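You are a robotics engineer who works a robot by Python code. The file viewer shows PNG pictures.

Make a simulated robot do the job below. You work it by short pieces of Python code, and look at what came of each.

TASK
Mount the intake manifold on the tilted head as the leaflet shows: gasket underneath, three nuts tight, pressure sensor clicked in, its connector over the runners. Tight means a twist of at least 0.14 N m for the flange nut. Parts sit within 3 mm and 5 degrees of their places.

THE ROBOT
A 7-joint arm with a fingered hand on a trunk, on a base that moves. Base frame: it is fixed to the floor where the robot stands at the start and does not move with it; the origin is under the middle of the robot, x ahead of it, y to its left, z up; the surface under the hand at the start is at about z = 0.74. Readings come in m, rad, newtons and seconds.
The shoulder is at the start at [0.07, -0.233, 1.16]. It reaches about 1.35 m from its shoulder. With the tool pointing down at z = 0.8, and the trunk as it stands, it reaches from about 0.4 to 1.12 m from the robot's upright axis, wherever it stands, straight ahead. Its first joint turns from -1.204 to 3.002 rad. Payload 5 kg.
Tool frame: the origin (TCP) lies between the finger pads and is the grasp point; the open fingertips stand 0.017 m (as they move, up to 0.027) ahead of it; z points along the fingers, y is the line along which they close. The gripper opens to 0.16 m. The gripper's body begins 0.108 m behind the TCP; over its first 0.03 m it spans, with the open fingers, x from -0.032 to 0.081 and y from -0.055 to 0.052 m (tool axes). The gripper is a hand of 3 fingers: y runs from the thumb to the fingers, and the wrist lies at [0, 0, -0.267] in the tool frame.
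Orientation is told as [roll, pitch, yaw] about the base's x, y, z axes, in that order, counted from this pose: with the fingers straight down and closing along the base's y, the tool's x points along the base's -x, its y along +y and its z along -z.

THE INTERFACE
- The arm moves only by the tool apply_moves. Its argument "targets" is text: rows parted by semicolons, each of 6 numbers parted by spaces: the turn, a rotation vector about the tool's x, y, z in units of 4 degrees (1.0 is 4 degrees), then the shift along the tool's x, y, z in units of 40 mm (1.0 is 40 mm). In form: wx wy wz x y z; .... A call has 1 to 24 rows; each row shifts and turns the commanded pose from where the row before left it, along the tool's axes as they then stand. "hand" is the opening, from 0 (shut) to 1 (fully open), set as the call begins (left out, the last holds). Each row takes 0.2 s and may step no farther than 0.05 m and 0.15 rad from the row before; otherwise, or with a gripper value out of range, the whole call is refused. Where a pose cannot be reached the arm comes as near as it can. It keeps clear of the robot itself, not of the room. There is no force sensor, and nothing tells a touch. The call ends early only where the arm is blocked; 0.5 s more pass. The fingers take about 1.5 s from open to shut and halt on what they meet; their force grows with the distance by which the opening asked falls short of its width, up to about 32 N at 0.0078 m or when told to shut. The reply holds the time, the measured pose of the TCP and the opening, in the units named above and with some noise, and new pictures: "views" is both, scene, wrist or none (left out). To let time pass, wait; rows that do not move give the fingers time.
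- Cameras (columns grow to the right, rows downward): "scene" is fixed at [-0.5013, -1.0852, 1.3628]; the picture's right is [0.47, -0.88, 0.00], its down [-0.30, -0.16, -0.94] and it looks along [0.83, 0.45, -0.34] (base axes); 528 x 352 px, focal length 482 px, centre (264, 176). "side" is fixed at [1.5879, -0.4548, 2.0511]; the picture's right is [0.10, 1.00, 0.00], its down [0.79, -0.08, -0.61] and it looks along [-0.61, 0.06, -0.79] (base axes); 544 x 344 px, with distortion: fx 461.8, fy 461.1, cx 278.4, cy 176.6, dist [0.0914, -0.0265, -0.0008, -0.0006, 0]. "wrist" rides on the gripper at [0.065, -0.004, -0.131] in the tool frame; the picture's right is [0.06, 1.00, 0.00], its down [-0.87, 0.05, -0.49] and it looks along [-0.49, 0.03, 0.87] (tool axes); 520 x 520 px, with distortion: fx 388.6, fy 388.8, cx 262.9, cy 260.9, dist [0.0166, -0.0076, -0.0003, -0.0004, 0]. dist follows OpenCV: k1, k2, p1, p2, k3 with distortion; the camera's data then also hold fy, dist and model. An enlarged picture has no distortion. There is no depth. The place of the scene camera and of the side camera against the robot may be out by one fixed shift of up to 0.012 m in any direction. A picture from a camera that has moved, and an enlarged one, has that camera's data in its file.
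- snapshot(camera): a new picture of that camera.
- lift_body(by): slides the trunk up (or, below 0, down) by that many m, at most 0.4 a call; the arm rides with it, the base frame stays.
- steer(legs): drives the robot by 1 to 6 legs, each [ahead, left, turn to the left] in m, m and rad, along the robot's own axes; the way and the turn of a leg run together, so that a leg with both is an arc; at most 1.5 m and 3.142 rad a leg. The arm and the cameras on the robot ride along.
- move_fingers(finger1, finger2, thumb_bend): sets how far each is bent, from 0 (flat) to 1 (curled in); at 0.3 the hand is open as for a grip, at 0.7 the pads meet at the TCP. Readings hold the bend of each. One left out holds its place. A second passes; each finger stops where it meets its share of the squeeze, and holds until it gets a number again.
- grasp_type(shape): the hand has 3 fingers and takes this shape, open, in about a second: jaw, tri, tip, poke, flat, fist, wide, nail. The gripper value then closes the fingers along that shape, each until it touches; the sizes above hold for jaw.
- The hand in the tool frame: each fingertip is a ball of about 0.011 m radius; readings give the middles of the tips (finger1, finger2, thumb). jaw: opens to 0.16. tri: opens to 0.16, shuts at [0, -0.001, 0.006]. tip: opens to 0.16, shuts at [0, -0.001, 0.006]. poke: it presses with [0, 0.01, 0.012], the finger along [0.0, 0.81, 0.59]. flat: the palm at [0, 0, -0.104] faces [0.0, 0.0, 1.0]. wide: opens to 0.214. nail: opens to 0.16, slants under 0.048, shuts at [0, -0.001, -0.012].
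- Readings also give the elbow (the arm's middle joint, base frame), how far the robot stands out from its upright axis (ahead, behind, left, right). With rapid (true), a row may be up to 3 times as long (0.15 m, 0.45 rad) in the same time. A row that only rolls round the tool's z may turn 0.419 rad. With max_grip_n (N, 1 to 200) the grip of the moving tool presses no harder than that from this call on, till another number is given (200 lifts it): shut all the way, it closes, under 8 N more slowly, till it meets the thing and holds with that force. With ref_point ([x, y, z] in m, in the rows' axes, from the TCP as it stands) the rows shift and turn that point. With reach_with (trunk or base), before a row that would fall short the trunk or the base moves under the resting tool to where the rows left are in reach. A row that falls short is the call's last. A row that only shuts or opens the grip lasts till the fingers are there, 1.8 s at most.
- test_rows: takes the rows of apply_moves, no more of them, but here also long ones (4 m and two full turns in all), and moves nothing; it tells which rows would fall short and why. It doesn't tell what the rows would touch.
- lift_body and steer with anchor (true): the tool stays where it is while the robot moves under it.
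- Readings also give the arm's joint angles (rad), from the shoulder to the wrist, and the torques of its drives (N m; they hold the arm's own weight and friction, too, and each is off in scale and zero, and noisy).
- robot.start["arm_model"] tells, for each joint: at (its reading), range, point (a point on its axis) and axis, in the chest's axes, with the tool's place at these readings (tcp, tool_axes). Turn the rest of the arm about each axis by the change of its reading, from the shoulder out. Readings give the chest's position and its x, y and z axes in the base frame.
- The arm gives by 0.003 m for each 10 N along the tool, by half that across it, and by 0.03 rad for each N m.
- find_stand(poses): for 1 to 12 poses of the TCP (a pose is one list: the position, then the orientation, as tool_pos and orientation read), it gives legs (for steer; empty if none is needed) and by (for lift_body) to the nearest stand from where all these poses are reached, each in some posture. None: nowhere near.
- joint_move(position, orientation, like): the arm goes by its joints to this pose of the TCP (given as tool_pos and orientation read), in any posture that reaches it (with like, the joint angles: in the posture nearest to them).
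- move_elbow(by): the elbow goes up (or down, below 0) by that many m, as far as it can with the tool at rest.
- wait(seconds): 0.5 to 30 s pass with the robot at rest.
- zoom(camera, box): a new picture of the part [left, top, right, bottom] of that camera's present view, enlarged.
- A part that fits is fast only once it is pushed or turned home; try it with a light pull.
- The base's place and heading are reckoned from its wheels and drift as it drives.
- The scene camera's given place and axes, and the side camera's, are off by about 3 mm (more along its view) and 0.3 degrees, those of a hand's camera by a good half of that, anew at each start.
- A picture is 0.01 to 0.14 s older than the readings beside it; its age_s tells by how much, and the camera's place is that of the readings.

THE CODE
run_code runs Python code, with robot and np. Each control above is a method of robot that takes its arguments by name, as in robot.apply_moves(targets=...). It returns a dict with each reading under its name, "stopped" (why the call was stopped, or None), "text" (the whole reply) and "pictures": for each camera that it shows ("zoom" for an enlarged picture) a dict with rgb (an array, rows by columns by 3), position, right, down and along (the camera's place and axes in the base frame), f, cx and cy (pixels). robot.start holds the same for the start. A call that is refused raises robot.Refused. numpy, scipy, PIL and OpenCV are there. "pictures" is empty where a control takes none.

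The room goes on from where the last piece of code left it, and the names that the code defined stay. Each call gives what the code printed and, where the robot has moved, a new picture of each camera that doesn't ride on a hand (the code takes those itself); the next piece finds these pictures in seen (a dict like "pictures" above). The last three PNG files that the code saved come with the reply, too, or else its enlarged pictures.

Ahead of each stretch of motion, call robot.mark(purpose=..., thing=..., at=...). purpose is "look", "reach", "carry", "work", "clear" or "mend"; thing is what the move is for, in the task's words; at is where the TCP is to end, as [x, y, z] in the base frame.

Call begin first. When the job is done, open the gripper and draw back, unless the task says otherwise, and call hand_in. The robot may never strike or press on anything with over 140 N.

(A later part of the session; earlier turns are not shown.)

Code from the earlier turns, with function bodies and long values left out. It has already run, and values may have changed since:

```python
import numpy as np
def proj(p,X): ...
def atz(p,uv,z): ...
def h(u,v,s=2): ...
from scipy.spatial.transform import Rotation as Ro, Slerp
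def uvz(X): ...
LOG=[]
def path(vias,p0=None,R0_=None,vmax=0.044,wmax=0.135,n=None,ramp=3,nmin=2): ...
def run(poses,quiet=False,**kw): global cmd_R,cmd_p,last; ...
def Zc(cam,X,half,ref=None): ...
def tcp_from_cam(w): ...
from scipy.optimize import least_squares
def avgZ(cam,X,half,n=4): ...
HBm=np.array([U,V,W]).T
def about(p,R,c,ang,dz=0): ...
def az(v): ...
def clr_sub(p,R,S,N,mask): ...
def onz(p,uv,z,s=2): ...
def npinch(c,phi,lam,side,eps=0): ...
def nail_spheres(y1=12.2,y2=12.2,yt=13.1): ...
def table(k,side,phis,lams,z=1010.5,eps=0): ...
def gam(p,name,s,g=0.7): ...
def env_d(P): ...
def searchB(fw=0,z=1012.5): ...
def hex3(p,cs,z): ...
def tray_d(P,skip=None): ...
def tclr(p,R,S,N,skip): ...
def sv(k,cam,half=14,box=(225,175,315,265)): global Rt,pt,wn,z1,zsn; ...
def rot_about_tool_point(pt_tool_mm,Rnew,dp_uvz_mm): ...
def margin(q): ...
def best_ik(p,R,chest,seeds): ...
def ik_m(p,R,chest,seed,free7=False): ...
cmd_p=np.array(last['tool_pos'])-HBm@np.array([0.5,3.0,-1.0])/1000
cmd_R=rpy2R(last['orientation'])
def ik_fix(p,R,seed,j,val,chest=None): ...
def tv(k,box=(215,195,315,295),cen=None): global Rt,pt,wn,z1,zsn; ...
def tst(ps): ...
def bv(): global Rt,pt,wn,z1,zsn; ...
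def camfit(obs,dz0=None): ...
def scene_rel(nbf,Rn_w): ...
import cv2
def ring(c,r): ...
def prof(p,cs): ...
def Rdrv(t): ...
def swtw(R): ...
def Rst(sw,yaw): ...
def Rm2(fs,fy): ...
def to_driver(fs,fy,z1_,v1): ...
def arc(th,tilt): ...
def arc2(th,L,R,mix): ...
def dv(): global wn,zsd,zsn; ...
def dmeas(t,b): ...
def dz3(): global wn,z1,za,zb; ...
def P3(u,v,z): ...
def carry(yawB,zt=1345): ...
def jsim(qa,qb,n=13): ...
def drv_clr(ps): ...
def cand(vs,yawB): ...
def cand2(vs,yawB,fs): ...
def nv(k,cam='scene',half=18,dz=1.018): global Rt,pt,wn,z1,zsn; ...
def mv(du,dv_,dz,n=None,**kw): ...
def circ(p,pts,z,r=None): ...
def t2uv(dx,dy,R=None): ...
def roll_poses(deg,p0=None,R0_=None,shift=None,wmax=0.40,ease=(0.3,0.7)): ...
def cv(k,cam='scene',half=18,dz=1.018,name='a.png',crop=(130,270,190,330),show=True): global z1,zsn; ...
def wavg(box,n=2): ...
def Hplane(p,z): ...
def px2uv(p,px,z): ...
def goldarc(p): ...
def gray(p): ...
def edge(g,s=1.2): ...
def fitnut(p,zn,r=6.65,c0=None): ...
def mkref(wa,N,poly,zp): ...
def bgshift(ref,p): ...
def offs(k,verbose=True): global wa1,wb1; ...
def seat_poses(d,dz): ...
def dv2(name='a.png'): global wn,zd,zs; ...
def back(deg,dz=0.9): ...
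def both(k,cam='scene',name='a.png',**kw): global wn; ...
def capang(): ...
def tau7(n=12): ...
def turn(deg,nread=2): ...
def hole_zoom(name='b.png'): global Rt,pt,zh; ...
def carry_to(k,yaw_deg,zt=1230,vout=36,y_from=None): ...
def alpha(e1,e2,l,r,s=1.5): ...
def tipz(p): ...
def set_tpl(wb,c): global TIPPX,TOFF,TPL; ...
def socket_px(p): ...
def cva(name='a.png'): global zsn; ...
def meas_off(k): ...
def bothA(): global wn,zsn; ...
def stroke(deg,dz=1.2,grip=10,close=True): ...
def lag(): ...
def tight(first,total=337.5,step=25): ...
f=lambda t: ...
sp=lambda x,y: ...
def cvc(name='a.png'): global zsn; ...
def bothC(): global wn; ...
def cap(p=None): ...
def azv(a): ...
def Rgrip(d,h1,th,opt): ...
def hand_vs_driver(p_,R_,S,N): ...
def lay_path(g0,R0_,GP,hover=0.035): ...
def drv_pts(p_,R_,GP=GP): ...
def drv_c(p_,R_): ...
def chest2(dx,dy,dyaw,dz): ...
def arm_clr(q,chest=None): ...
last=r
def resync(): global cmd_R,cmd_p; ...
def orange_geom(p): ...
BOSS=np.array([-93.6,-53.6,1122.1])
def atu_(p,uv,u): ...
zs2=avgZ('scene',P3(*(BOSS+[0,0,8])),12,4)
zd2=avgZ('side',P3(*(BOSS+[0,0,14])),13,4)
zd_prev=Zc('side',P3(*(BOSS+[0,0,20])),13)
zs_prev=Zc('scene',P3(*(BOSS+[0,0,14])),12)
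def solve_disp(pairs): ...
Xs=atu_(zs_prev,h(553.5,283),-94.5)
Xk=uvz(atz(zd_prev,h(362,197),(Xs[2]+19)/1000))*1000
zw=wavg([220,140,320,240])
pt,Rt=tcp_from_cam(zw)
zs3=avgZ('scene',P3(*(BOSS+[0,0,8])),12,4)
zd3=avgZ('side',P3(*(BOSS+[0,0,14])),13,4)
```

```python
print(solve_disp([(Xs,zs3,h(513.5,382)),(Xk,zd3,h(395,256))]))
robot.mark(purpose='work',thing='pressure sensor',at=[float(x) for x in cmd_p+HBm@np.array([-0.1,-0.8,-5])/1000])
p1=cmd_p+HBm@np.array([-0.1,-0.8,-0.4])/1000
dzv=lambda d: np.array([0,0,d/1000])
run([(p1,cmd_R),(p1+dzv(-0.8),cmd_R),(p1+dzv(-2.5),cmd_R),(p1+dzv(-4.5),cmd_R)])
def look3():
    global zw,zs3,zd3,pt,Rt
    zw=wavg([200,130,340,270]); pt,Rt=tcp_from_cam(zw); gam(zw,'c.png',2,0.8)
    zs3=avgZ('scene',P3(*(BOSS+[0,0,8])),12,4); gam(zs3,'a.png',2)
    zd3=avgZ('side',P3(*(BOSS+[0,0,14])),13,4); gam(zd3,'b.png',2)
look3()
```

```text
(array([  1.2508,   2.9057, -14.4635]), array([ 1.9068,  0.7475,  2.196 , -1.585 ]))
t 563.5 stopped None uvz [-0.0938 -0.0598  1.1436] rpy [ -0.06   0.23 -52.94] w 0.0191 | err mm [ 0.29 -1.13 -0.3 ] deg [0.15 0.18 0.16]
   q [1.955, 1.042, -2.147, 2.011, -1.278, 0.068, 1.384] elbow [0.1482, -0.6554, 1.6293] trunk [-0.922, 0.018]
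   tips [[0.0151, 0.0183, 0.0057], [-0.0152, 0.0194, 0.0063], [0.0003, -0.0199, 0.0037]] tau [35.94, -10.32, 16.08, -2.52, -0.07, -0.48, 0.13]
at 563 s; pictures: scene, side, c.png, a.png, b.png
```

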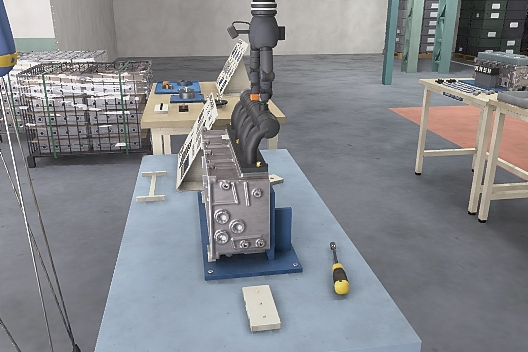

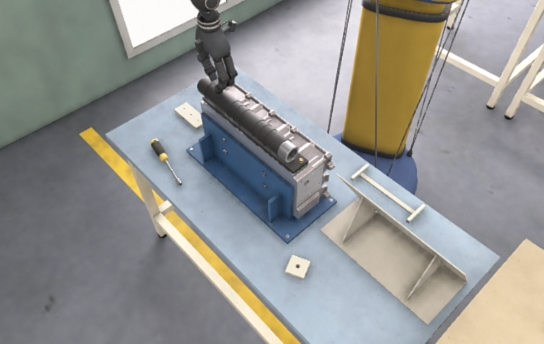

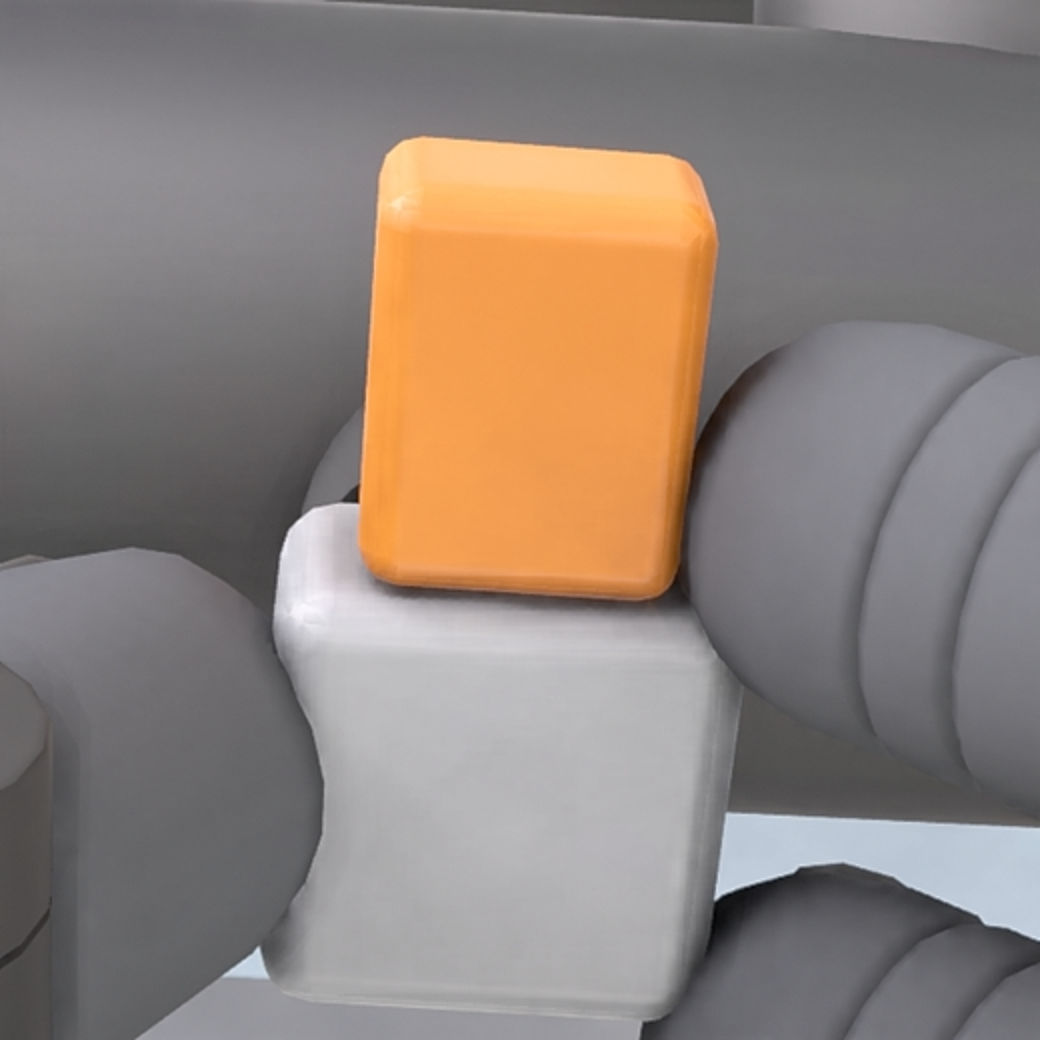

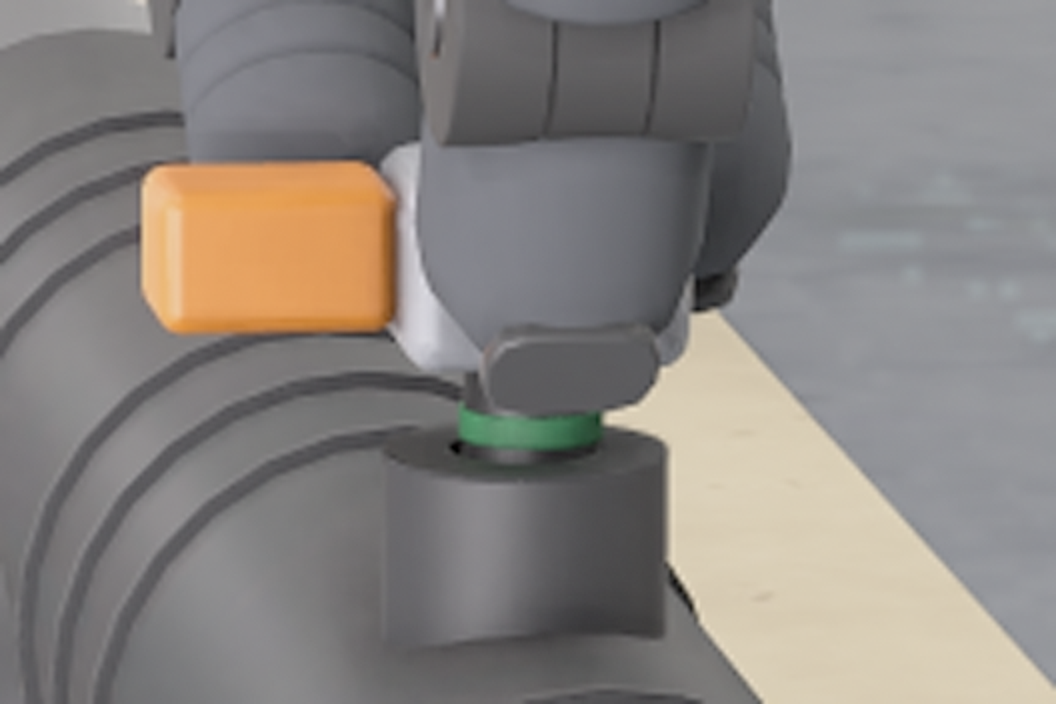

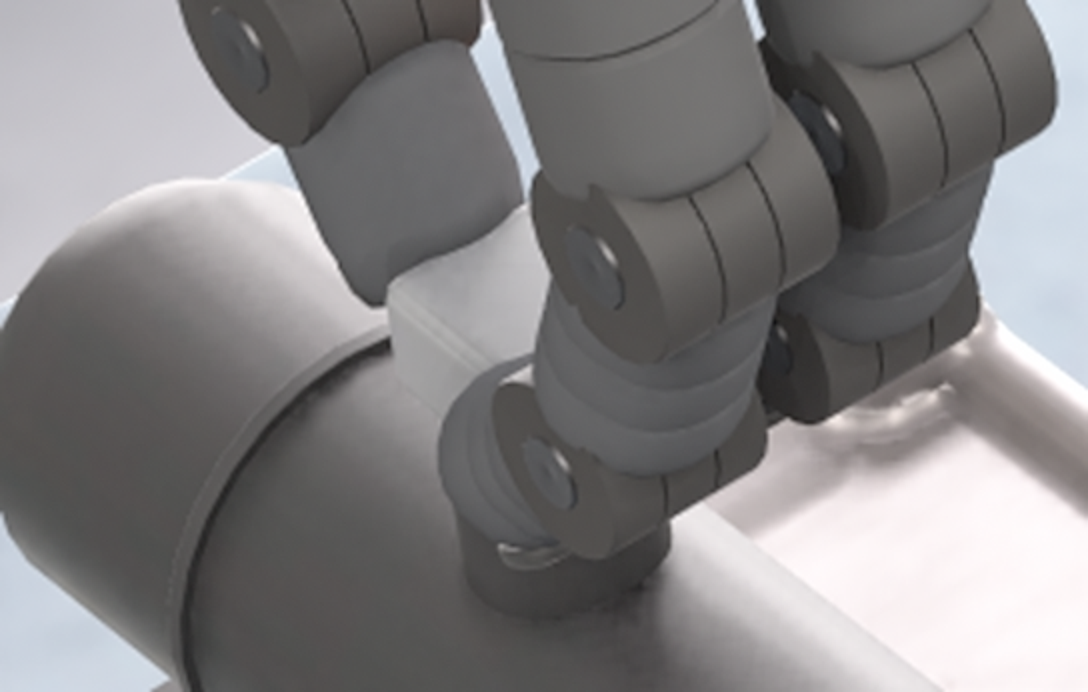

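```python
robot.mark(purpose='work',thing='pressure sensor',at=[float(x) for x in cmd_p+HBm@np.array([-0.5,0.5,-9])/1000])
mv(-0.5,0.5,-9,n=5)
look3()
```

```text
t 564.9 stopped None uvz [-0.095  -0.0571  1.1357] rpy [ -0.17   0.11 -52.94] w 0.0165 | err mm [-0.38  1.14  0.8 ] deg [-0.01  0.21  0.16]
   q [1.939, 1.04, -2.145, 2.009, -1.269, 0.056, 1.384] elbow [0.1455, -0.659, 1.6279] trunk [-0.922, 0.018]
   tips [[0.0156, 0.0162, 0.006], [-0.0144, 0.0174, 0.006], [-0.0004, -0.0194, 0.0039]] tau [34.34, -11.14, 15.57, -1.71, 0.47, -0.88, 0.0]
at 565 s; pictures: scene, side, c.png, a.png, b.png
```

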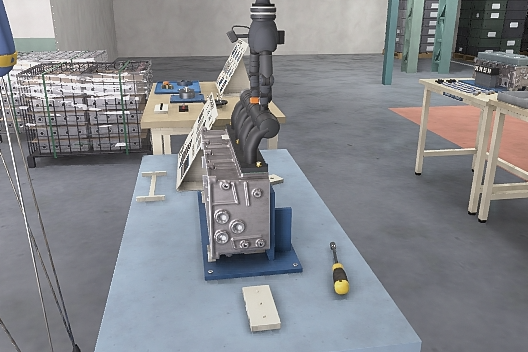

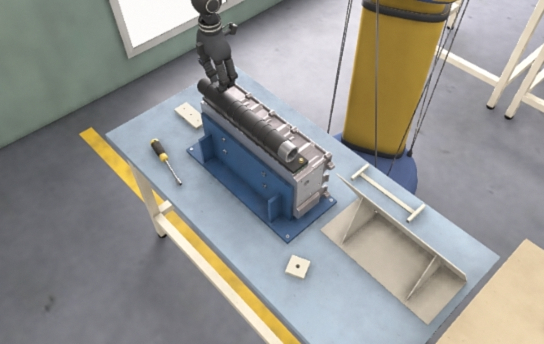

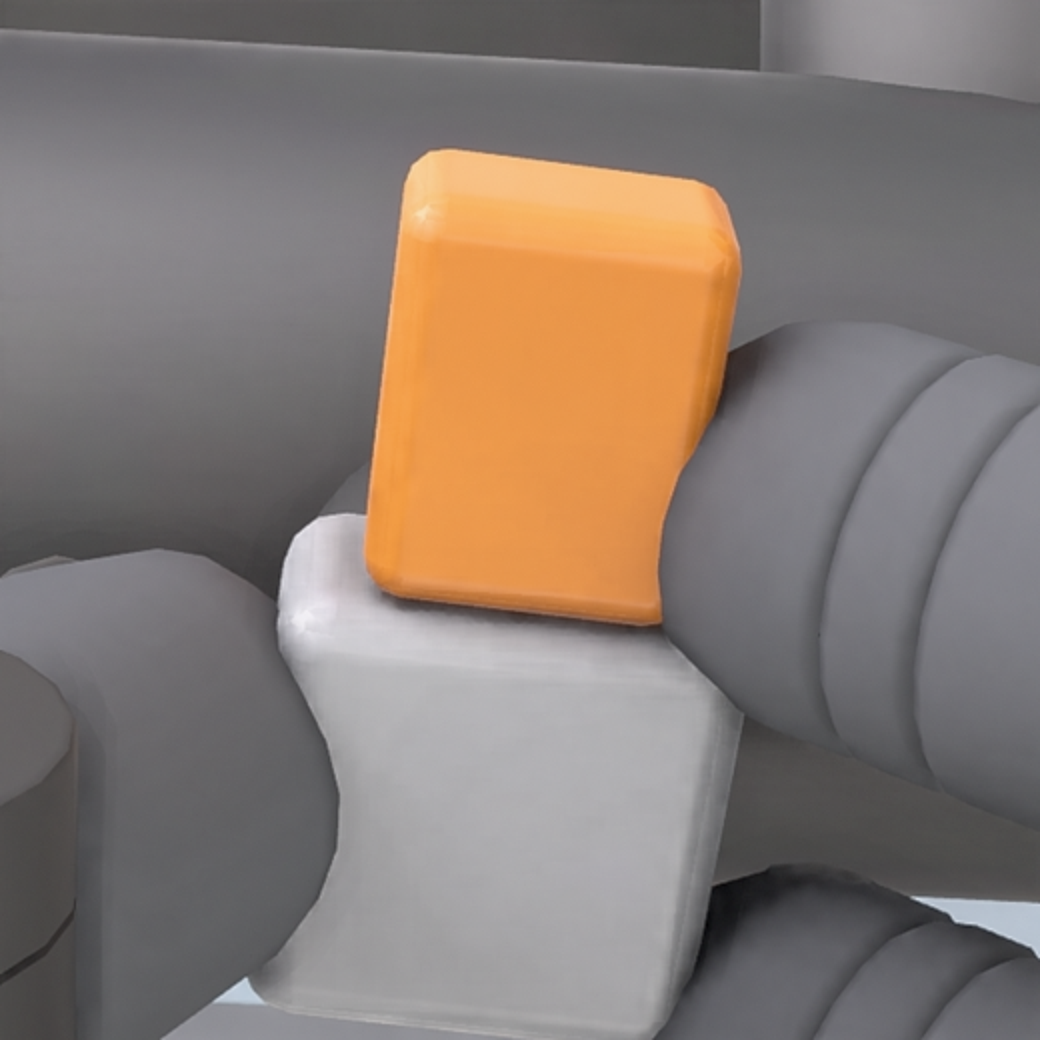

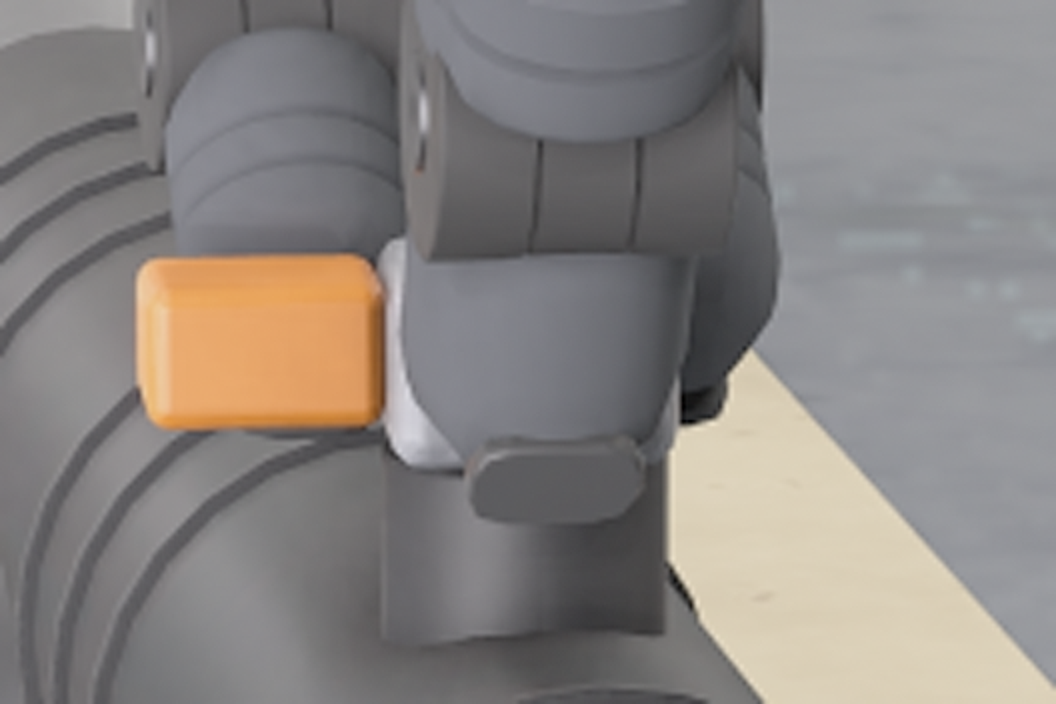

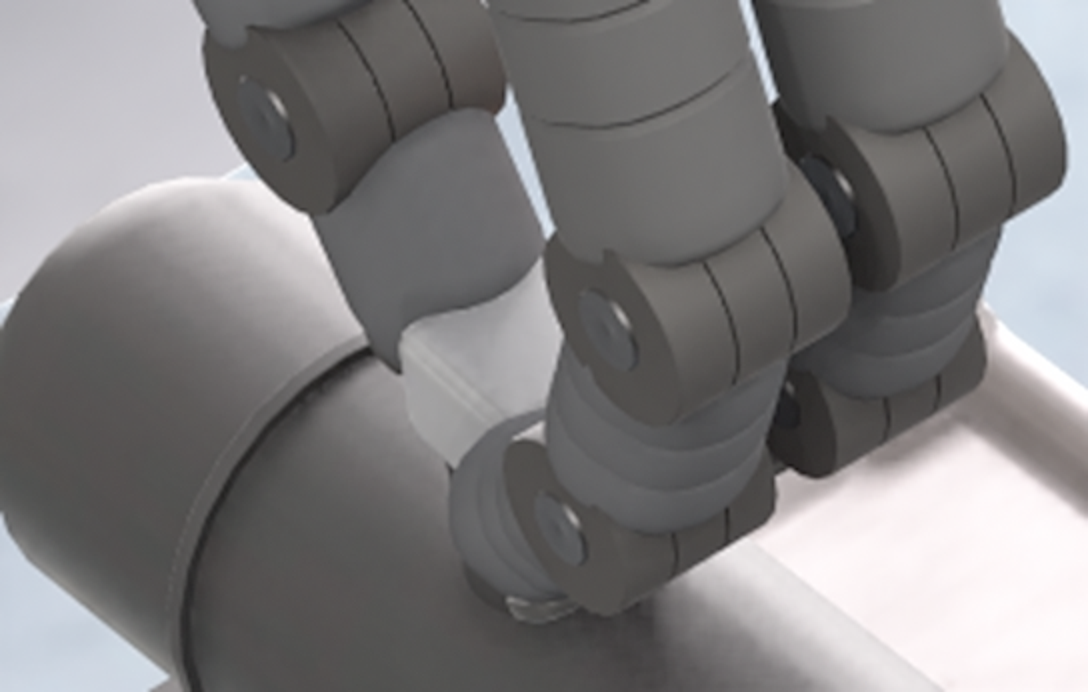

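```python
def edge_fit(p,chan,pts_a,pts_b,n=30,half=8):
    """subpixel edge between two native px points; returns fitted points"""
    from scipy.ndimage import map_coordinates
    im=chan(np.asarray(p['rgb'],float)); a=np.array(pts_a,float); b=np.array(pts_b,float)
    d=(b-a)/np.linalg.norm(b-a); nn=np.array([-d[1],d[0]]); out=[]
    for t in np.linspace(0,1,n):
        c=a+(b-a)*t; s=np.arange(-half,half+.01,0.25); P=c[None]+s[:,None]*nn[None]
        v=map_coordinates(im,[P[:,1],P[:,0]],order=1); g=np.abs(np.gradient(cv2.GaussianBlur(v[None],(0,0),3)[0])); i=np.argmax(g)
        lo,hi=max(i-5,0),min(i+6,len(s)); out.append(c+nn*np.sum(s[lo:hi]*g[lo:hi]**2)/np.sum(g[lo:hi]**2))
    return np.array(out)
org=lambda im:(im[...,0]-im[...,2])/(im.sum(2)+20); gry=lambda im:im.mean(2)
def az_of(p,pts,z):
    P=np.array([uvz(atz(p,uv,z/1000))*1000 for uv in pts]); c=P.mean(0); u_,s_,vt=np.linalg.svd(P[:,:2]-c[:2]); a=np.degrees(np.arctan2(vt[0,1],vt[0,0]))
    return round((a+45)%90-45,2),np.round(c,1),round(s_[1]/np.sqrt(len(P)),3)
zc=1136
print('conn front',az_of(zw,edge_fit(zw,org,h(460,151),h(690,178)),zc-15))
print('conn left',az_of(zw,edge_fit(zw,org,h(400,230),h(367,540)),zc-8))
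print('body rear',az_of(zw,edge_fit(zw,gry,h(310,1012),h(560,1034),half=4),zc-4))
print('plenum front',az_of(zw,edge_fit(zw,gry,h(20,29),h(740,70),half=5),1096))
print('plenum rear',az_of(zw,edge_fit(zw,gry,h(920,898),h(1030,903),half=4),1075))
ws=robot.snapshot(camera='wrist')['pictures']['wrist']; gam(ws,'c.png',2)
zs4=avgZ('scene',P3(*(BOSS+[0,3,5])),7,4); gam(zs4,'a.png',2,0.6)
```

```text
conn front (np.float64(-3.71), array([ -91.5,  -27.6, 1121. ]), np.float64(0.007))
conn left (np.float64(-3.63), array([-100.4,  -37.3, 1128. ]), np.float64(0.073))
body rear (np.float64(-2.61), array([ -95.8,  -70.9, 1132. ]), np.float64(0.083))
plenum front (np.float64(0.43), array([-101.8,  -28. , 1096. ]), np.float64(0.007))
plenum rear (np.float64(2.35), array([ -55.3,  -90.9, 1075. ]), np.float64(0.134))
at 565 s; pictures: c.png, a.png
```

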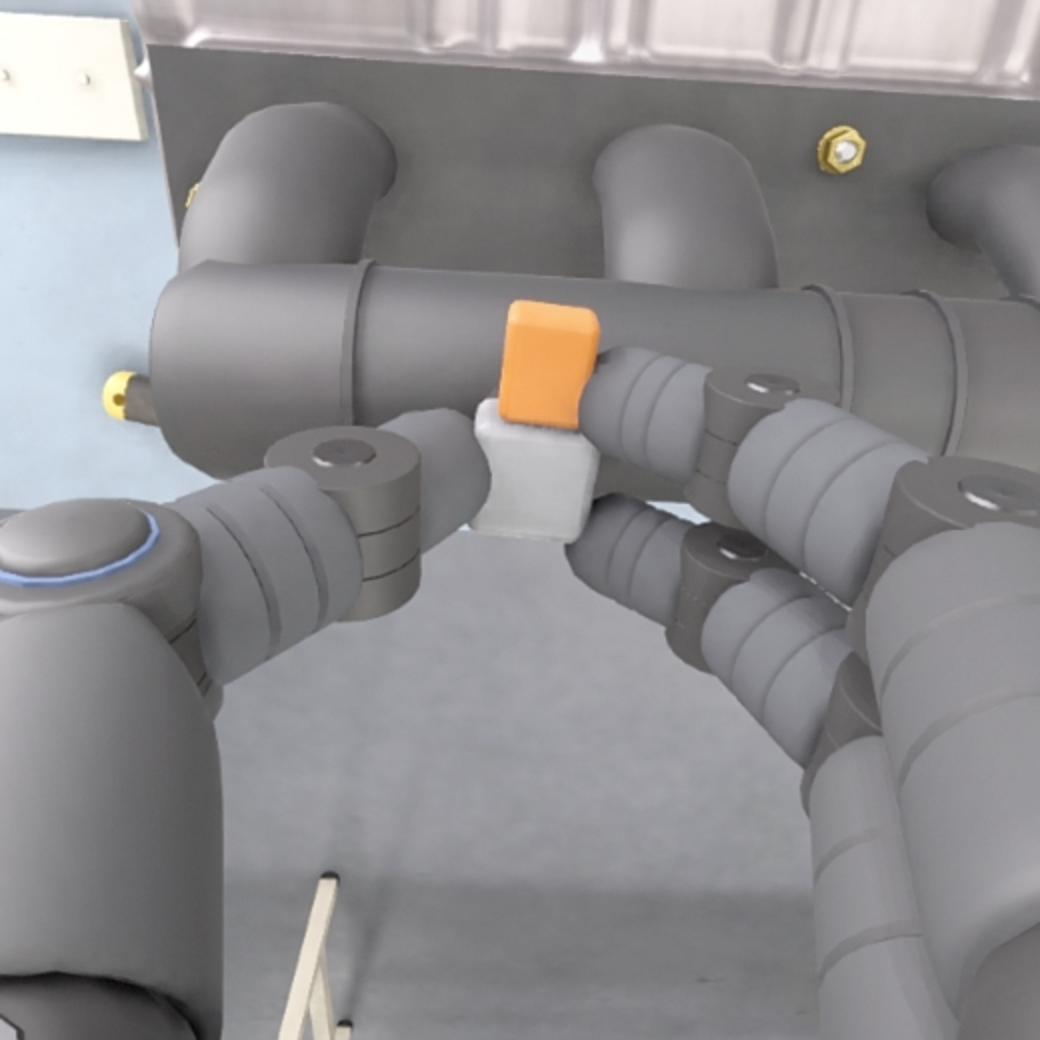

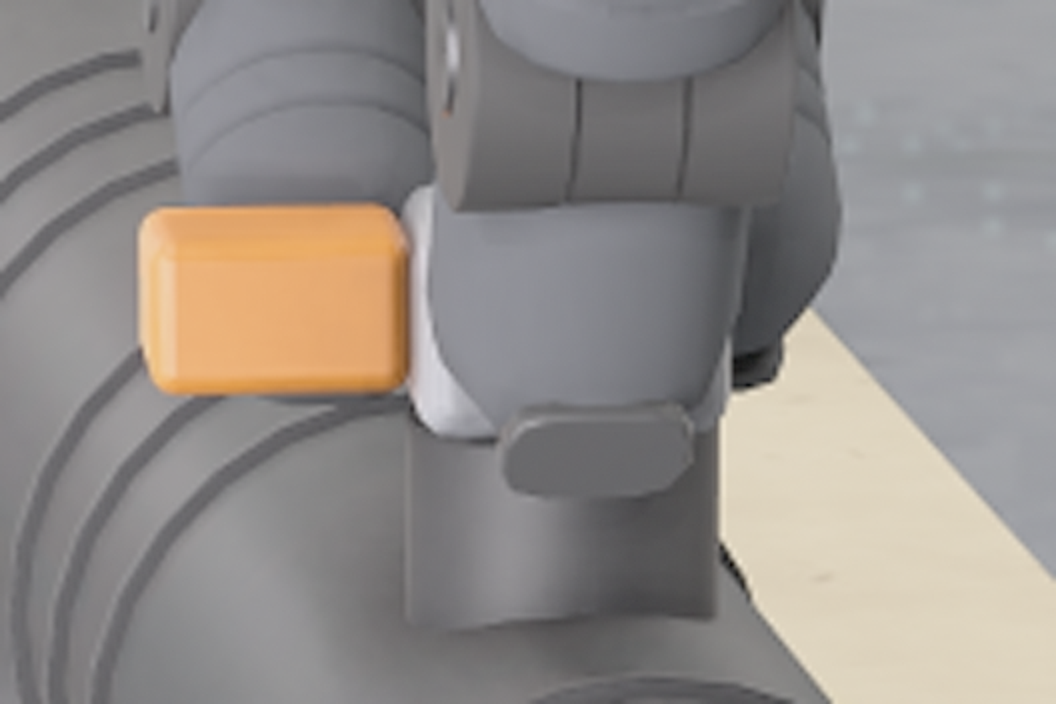

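```python
robot.mark(purpose='work',thing='pressure sensor',at=[float(x) for x in cmd_p+dzv(-1)])
Rz=lambda a: Ro.from_rotvec([0,0,np.radians(a)]).as_matrix()
run(path([(cmd_p+dzv(-1),Rz(4.0)@cmd_R)],n=3))
look3()
```

```text
t 566.0 stopped None uvz [-0.0936 -0.0569  1.1341] rpy [  0.06   0.17 -48.87] w 0.0156 | err mm [1.02 1.33 0.2 ] deg [0.17 0.07 0.23]
   q [1.937, 1.042, -2.147, 2.009, -1.265, 0.054, 1.314] elbow [0.1482, -0.6567, 1.6259] trunk [-0.922, 0.018]
   tips [[0.0148, 0.0176, 0.0066], [-0.0155, 0.0174, 0.0061], [-0.0004, -0.0194, 0.0039]] tau [34.3, -10.15, 15.79, -1.89, -0.01, -0.87, 0.17]
at 566 s; pictures: scene, side, c.png, a.png, b.png
```

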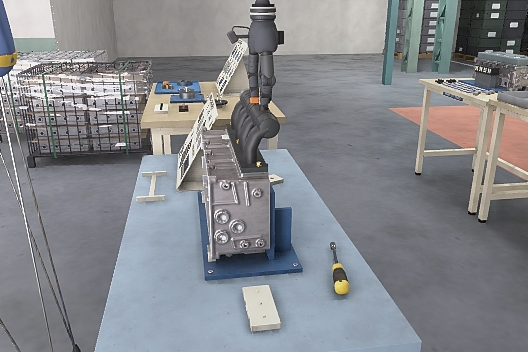

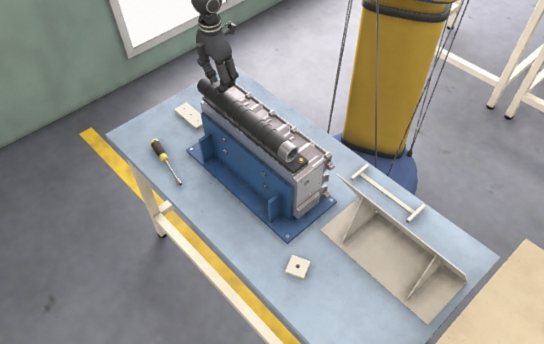

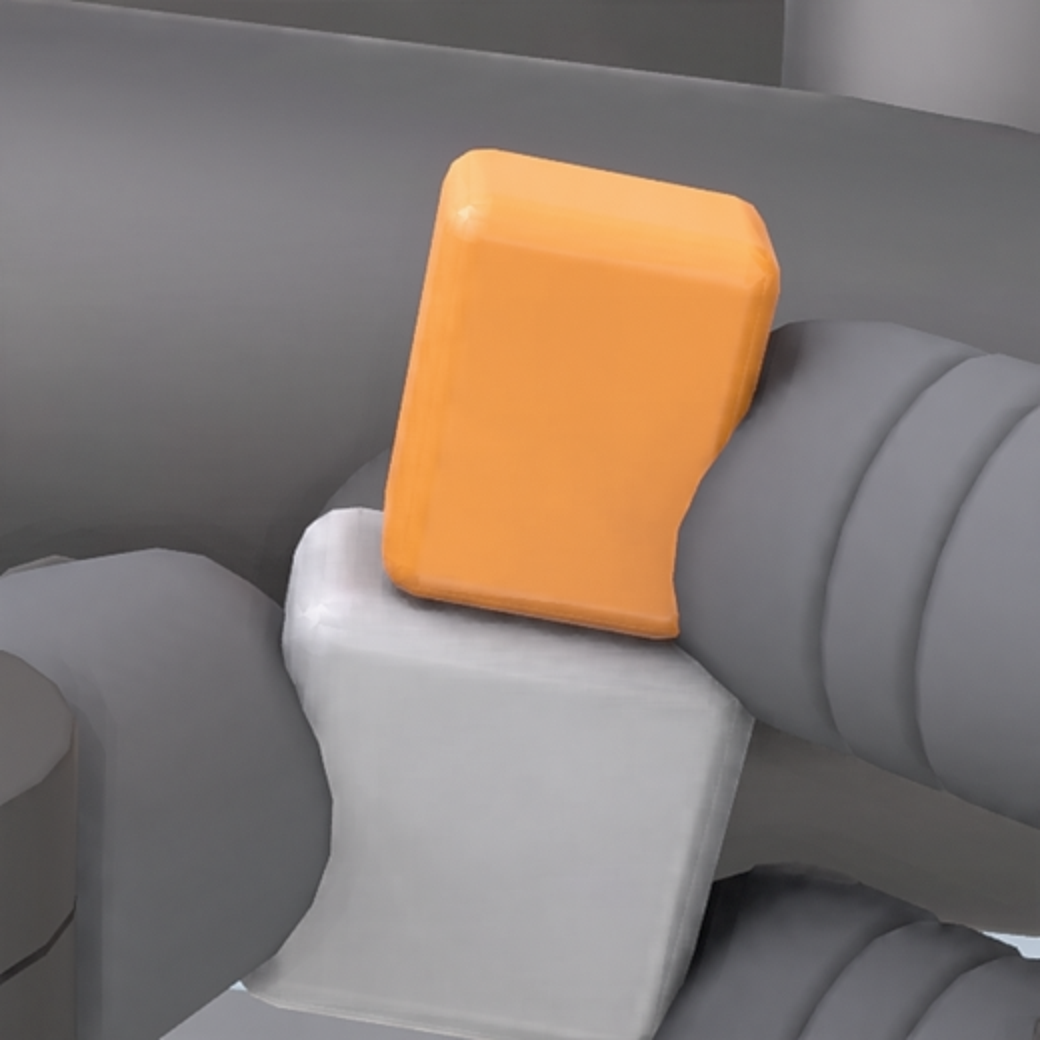

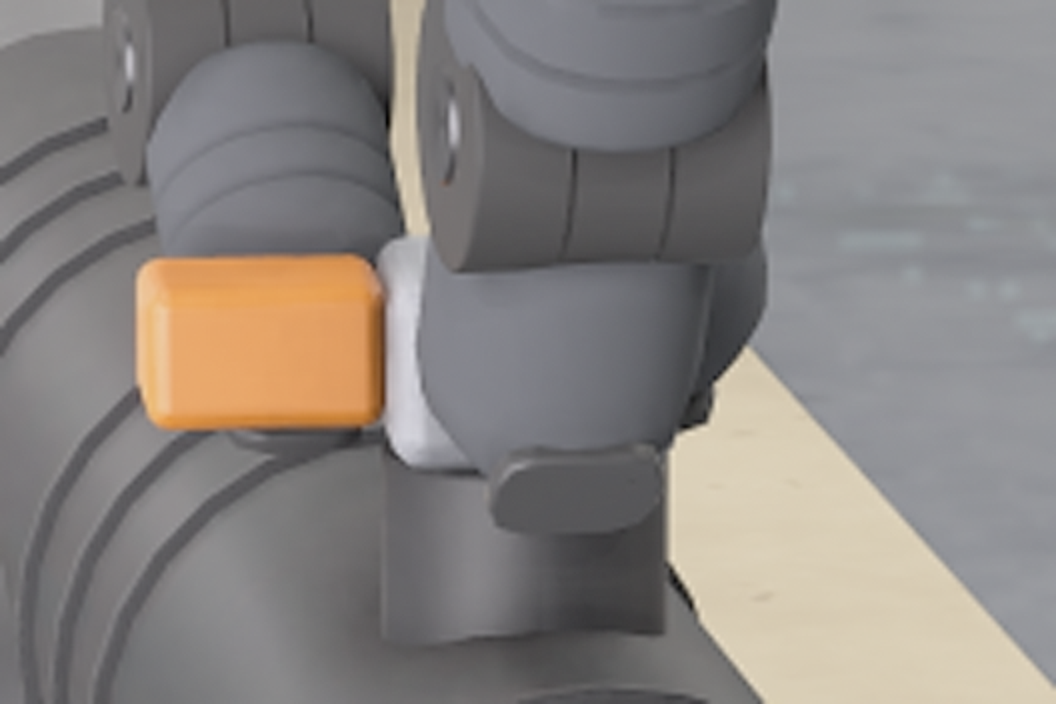

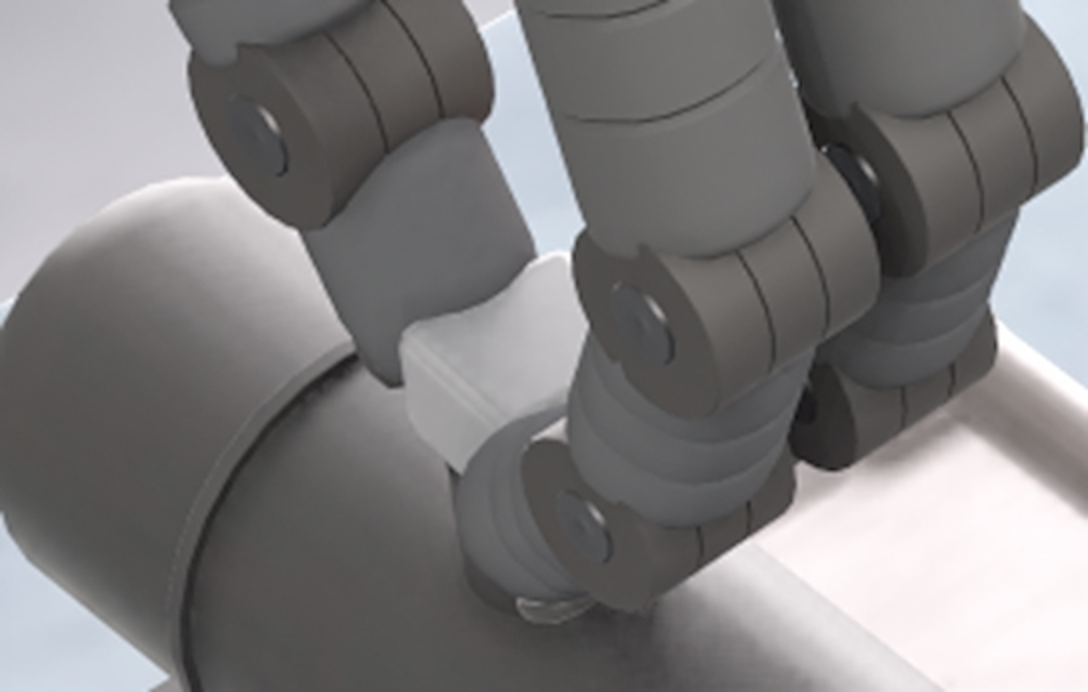

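```python
print('conn front',az_of(zw,edge_fit(zw,org,h(505,152),h(725,193)),zc-15))
print('conn left',az_of(zw,edge_fit(zw,org,h(433,230),h(388,480)),zc-8))
print('body rear',az_of(zw,edge_fit(zw,gry,h(300,1008),h(520,1036),half=3),zc-4))
print('plenum front',az_of(zw,edge_fit(zw,gry,h(90,5),h(760,88),half=4),1096))
ws=wavg([40,0,520,480],3); gam(ws,'c.png',2)
zs4=avgZ('scene',P3(*(BOSS+[0,3,5])),10,6); gam(zs4,'a.png',2,0.8)
for a,b in (((0,0),(0,0)),): pass
e=edge_fit(zs3,org,h(175,429),h(355,429),half=4); P=np.array([atu_(zs3,uv,-100) for uv in e]); print(np.polyfit(P[:,1],P[:,2],1),P[0],P[-1])
e=edge_fit(zs3,org,h(175,257),h(345,256),half=4); P=np.array([atu_(zs3,uv,-85) for uv in e]); print(np.polyfit(P[:,1],P[:,2],1),P[0],P[-1])
```

```text
conn front (np.float64(-3.46), array([ -91.2,  -29.1, 1121. ]), np.float64(0.006))
conn left (np.float64(-3.69), array([-100.2,  -37.4, 1128. ]), np.float64(0.011))
body rear (np.float64(-0.7), array([ -96. ,  -71.8, 1132. ]), np.float64(0.128))
plenum front (np.float64(0.5), array([-100.7,  -29.4, 1096. ]), np.float64(0.033))
[   0.0196 1126.2586] [-100.      -23.1099 1125.865 ] [-100.      -38.1731 1125.4362]
[   0.0034 1137.4118] [ -85.      -25.1816 1137.2875] [ -85.      -39.5313 1137.2801]
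at 566 s; pictures: c.png, a.png
```

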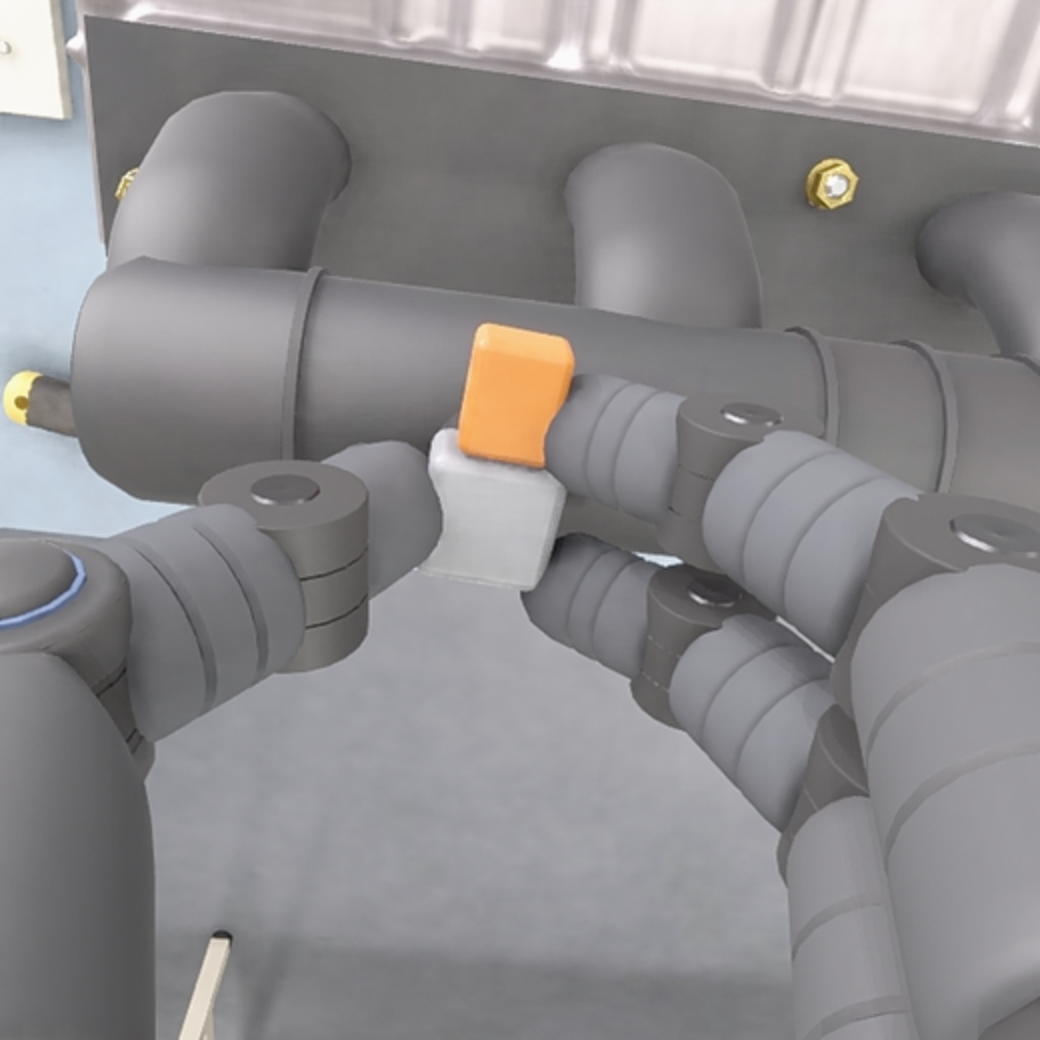

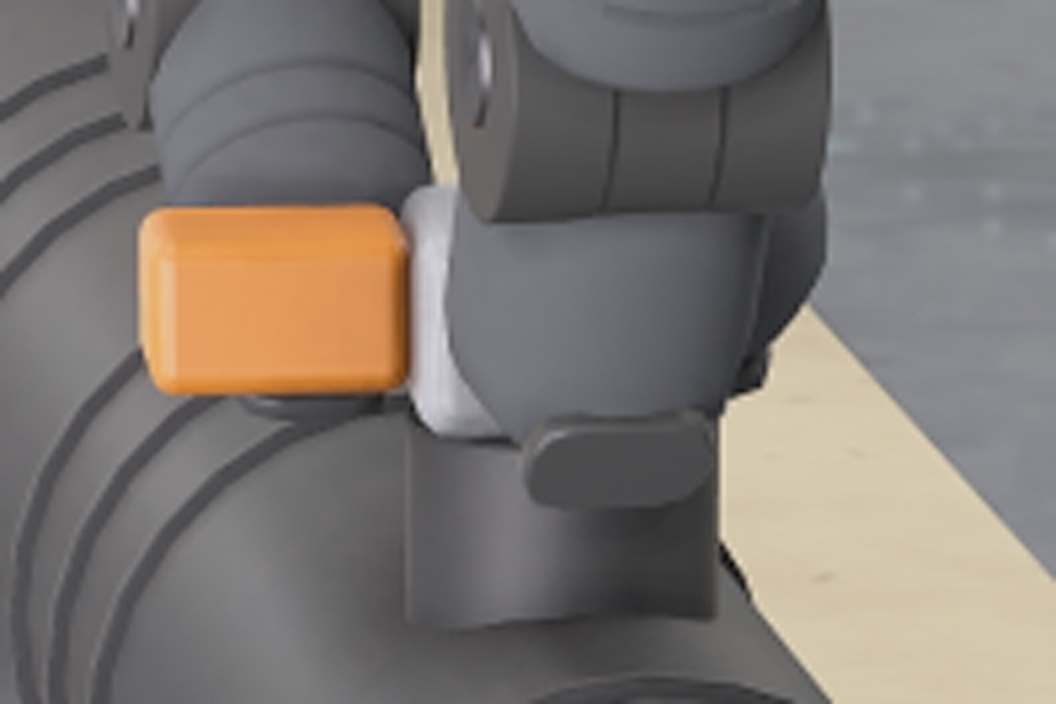

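```python
print('flange front',az_of(ws,edge_fit(ws,gry,h(110,18),h(1020,145),half=3,n=60),999))
print('plenum',az_of(ws,edge_fit(ws,gry,h(345,278),h(560,305),half=2.5,n=30),1096))
print('conn left',az_of(ws,edge_fit(ws,org,h(472,350),h(460,425),half=2.5),1128))
print('conn front',az_of(ws,edge_fit(ws,org,h(492,324),h(556,335),half=2.5),1121))
for L in LOG[-8:]: print(L['clock'],L['width'],L['joint torques'],L.get('fingertips'))
print(last['text'])
```

```text
flange front (np.float64(0.58), array([-79.7,   9.2, 999. ]), np.float64(0.055))
plenum (np.float64(0.52), array([-104.3,  -29.3, 1096. ]), np.float64(0.024))
conn left (np.float64(-1.93), array([-100.1,  -37.9, 1128. ]), np.float64(0.185))
conn front (np.float64(-3.0), array([ -91.6,  -28.7, 1121. ]), np.float64(0.009))
554.3 0.0208 [60.15, -1.77, 12.7, 0.63, 0.25, -0.28, 0.24] [[0.0148, 0.0195, 0.0068], [-0.0152, 0.0198, 0.0062], [0.0002, -0.0219, 0.0049]]
559.5 0.0208 [35.85, -12.55, 16.25, -2.5, 0.14, 0.04, 0.13] [[0.0148, 0.0195, 0.0068], [-0.0152, 0.0198, 0.0062], [0.0004, -0.0213, 0.0039]]
560.0 0.0208 [35.92, -13.99, 17.95, 0.37, 0.37, 0.02, 0.01] [[0.0148, 0.0195, 0.0068], [-0.0152, 0.0198, 0.0062], [0.0004, -0.0213, 0.0039]]
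561.7 0.0197 [36.74, -12.16, 17.39, -0.85, 0.36, -0.28, 0.15] [[0.0148, 0.0195, 0.0068], [-0.0152, 0.0198, 0.0062], [0.0004, -0.0213, 0.0039]]
562.3 0.0197 [36.93, -12.39, 17.08, -1.6, 0.67, -0.11, -0.05] [[0.0148, 0.0195, 0.0068], [-0.0152, 0.0198, 0.0062], [0.0004, -0.0213, 0.0039]]
563.5 0.0191 [35.94, -10.32, 16.08, -2.52, -0.07, -0.48, 0.13] [[0.0151, 0.0183, 0.0057], [-0.0152, 0.0194, 0.0063], [0.0003, -0.0199, 0.0037]]
564.9 0.0165 [34.34, -11.14, 15.57, -1.71, 0.47, -0.88, 0.0] [[0.0156, 0.0162, 0.006], [-0.0144, 0.0174, 0.006], [-0.0004, -0.0194, 0.0039]]
566.0 0.0156 [34.3, -10.15, 15.79, -1.89, -0.01, -0.87, 0.17] [[0.0148, 0.0176, 0.0066], [-0.0155, 0.0174, 0.0061], [-0.0004, -0.0194, 0.0039]]
clock: 566.0
tool_pos: [0.5318, -0.5307, 1.1341]
orientation: [0.001, 0.003, -0.853]
width: 0.0156
shape: jaw
bend: [0.67, 0.67, 0.66]
fingertips: [[0.0148, 0.0176, 0.0066], [-0.0155, 0.0174, 0.0061], [-0.0004, -0.0194, 0.0039]]
joint angles: [1.937, 1.042, -2.147, 2.009, -1.265, 0.054, 1.314]
joint torques: [34.3, -10.15, 15.79, -1.89, -0.01, -0.87, 0.17]
elbow: [0.1482, -0.6567, 1.6259]
joints allow a turn about the tool's z of: [1.745, -4.363]
trunk travel left (down, up): [-0.922, 0.018]
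robot x, y, heading: [0.1311, 0.1311, -0.461]
stands out: [0.721, 0.28, 0.28, 0.807]
chest position: [0.1318, 0.1266, 1.5332]
chest axes: [[0.8953, -0.4455, -0.0032], [0.4455, 0.8952, 0.0048], [0.0008, -0.0057, 1.0]]
at 566 s; pictures: none, as the robot has not moved
```

```python
zs_ref=zs3; zd_ref=zd3
robot.mark(purpose='work',thing='pressure sensor',at=[float(x) for x in cmd_p+dzv(4)])
mv(0,0,4,n=3)
look3()
```

```text
t 566.7 stopped None uvz [-0.0947 -0.0573  1.1354] rpy [ -0.     0.17 -48.99] w 0.0151 | err mm [-0.06  0.9  -2.5 ] deg [0.13 0.11 0.11]
   q [1.939, 1.044, -2.143, 2.012, -1.271, 0.056, 1.316] elbow [0.147, -0.6584, 1.6266] trunk [-0.922, 0.018]
   tips [[0.0148, 0.0176, 0.0066], [-0.0155, 0.0174, 0.0061], [-0.0004, -0.0194, 0.0039]] tau [39.92, -10.05, 19.2, -1.51, -0.29, -0.77, 0.13]
at 567 s; pictures: scene, side, c.png, a.png, b.png
```

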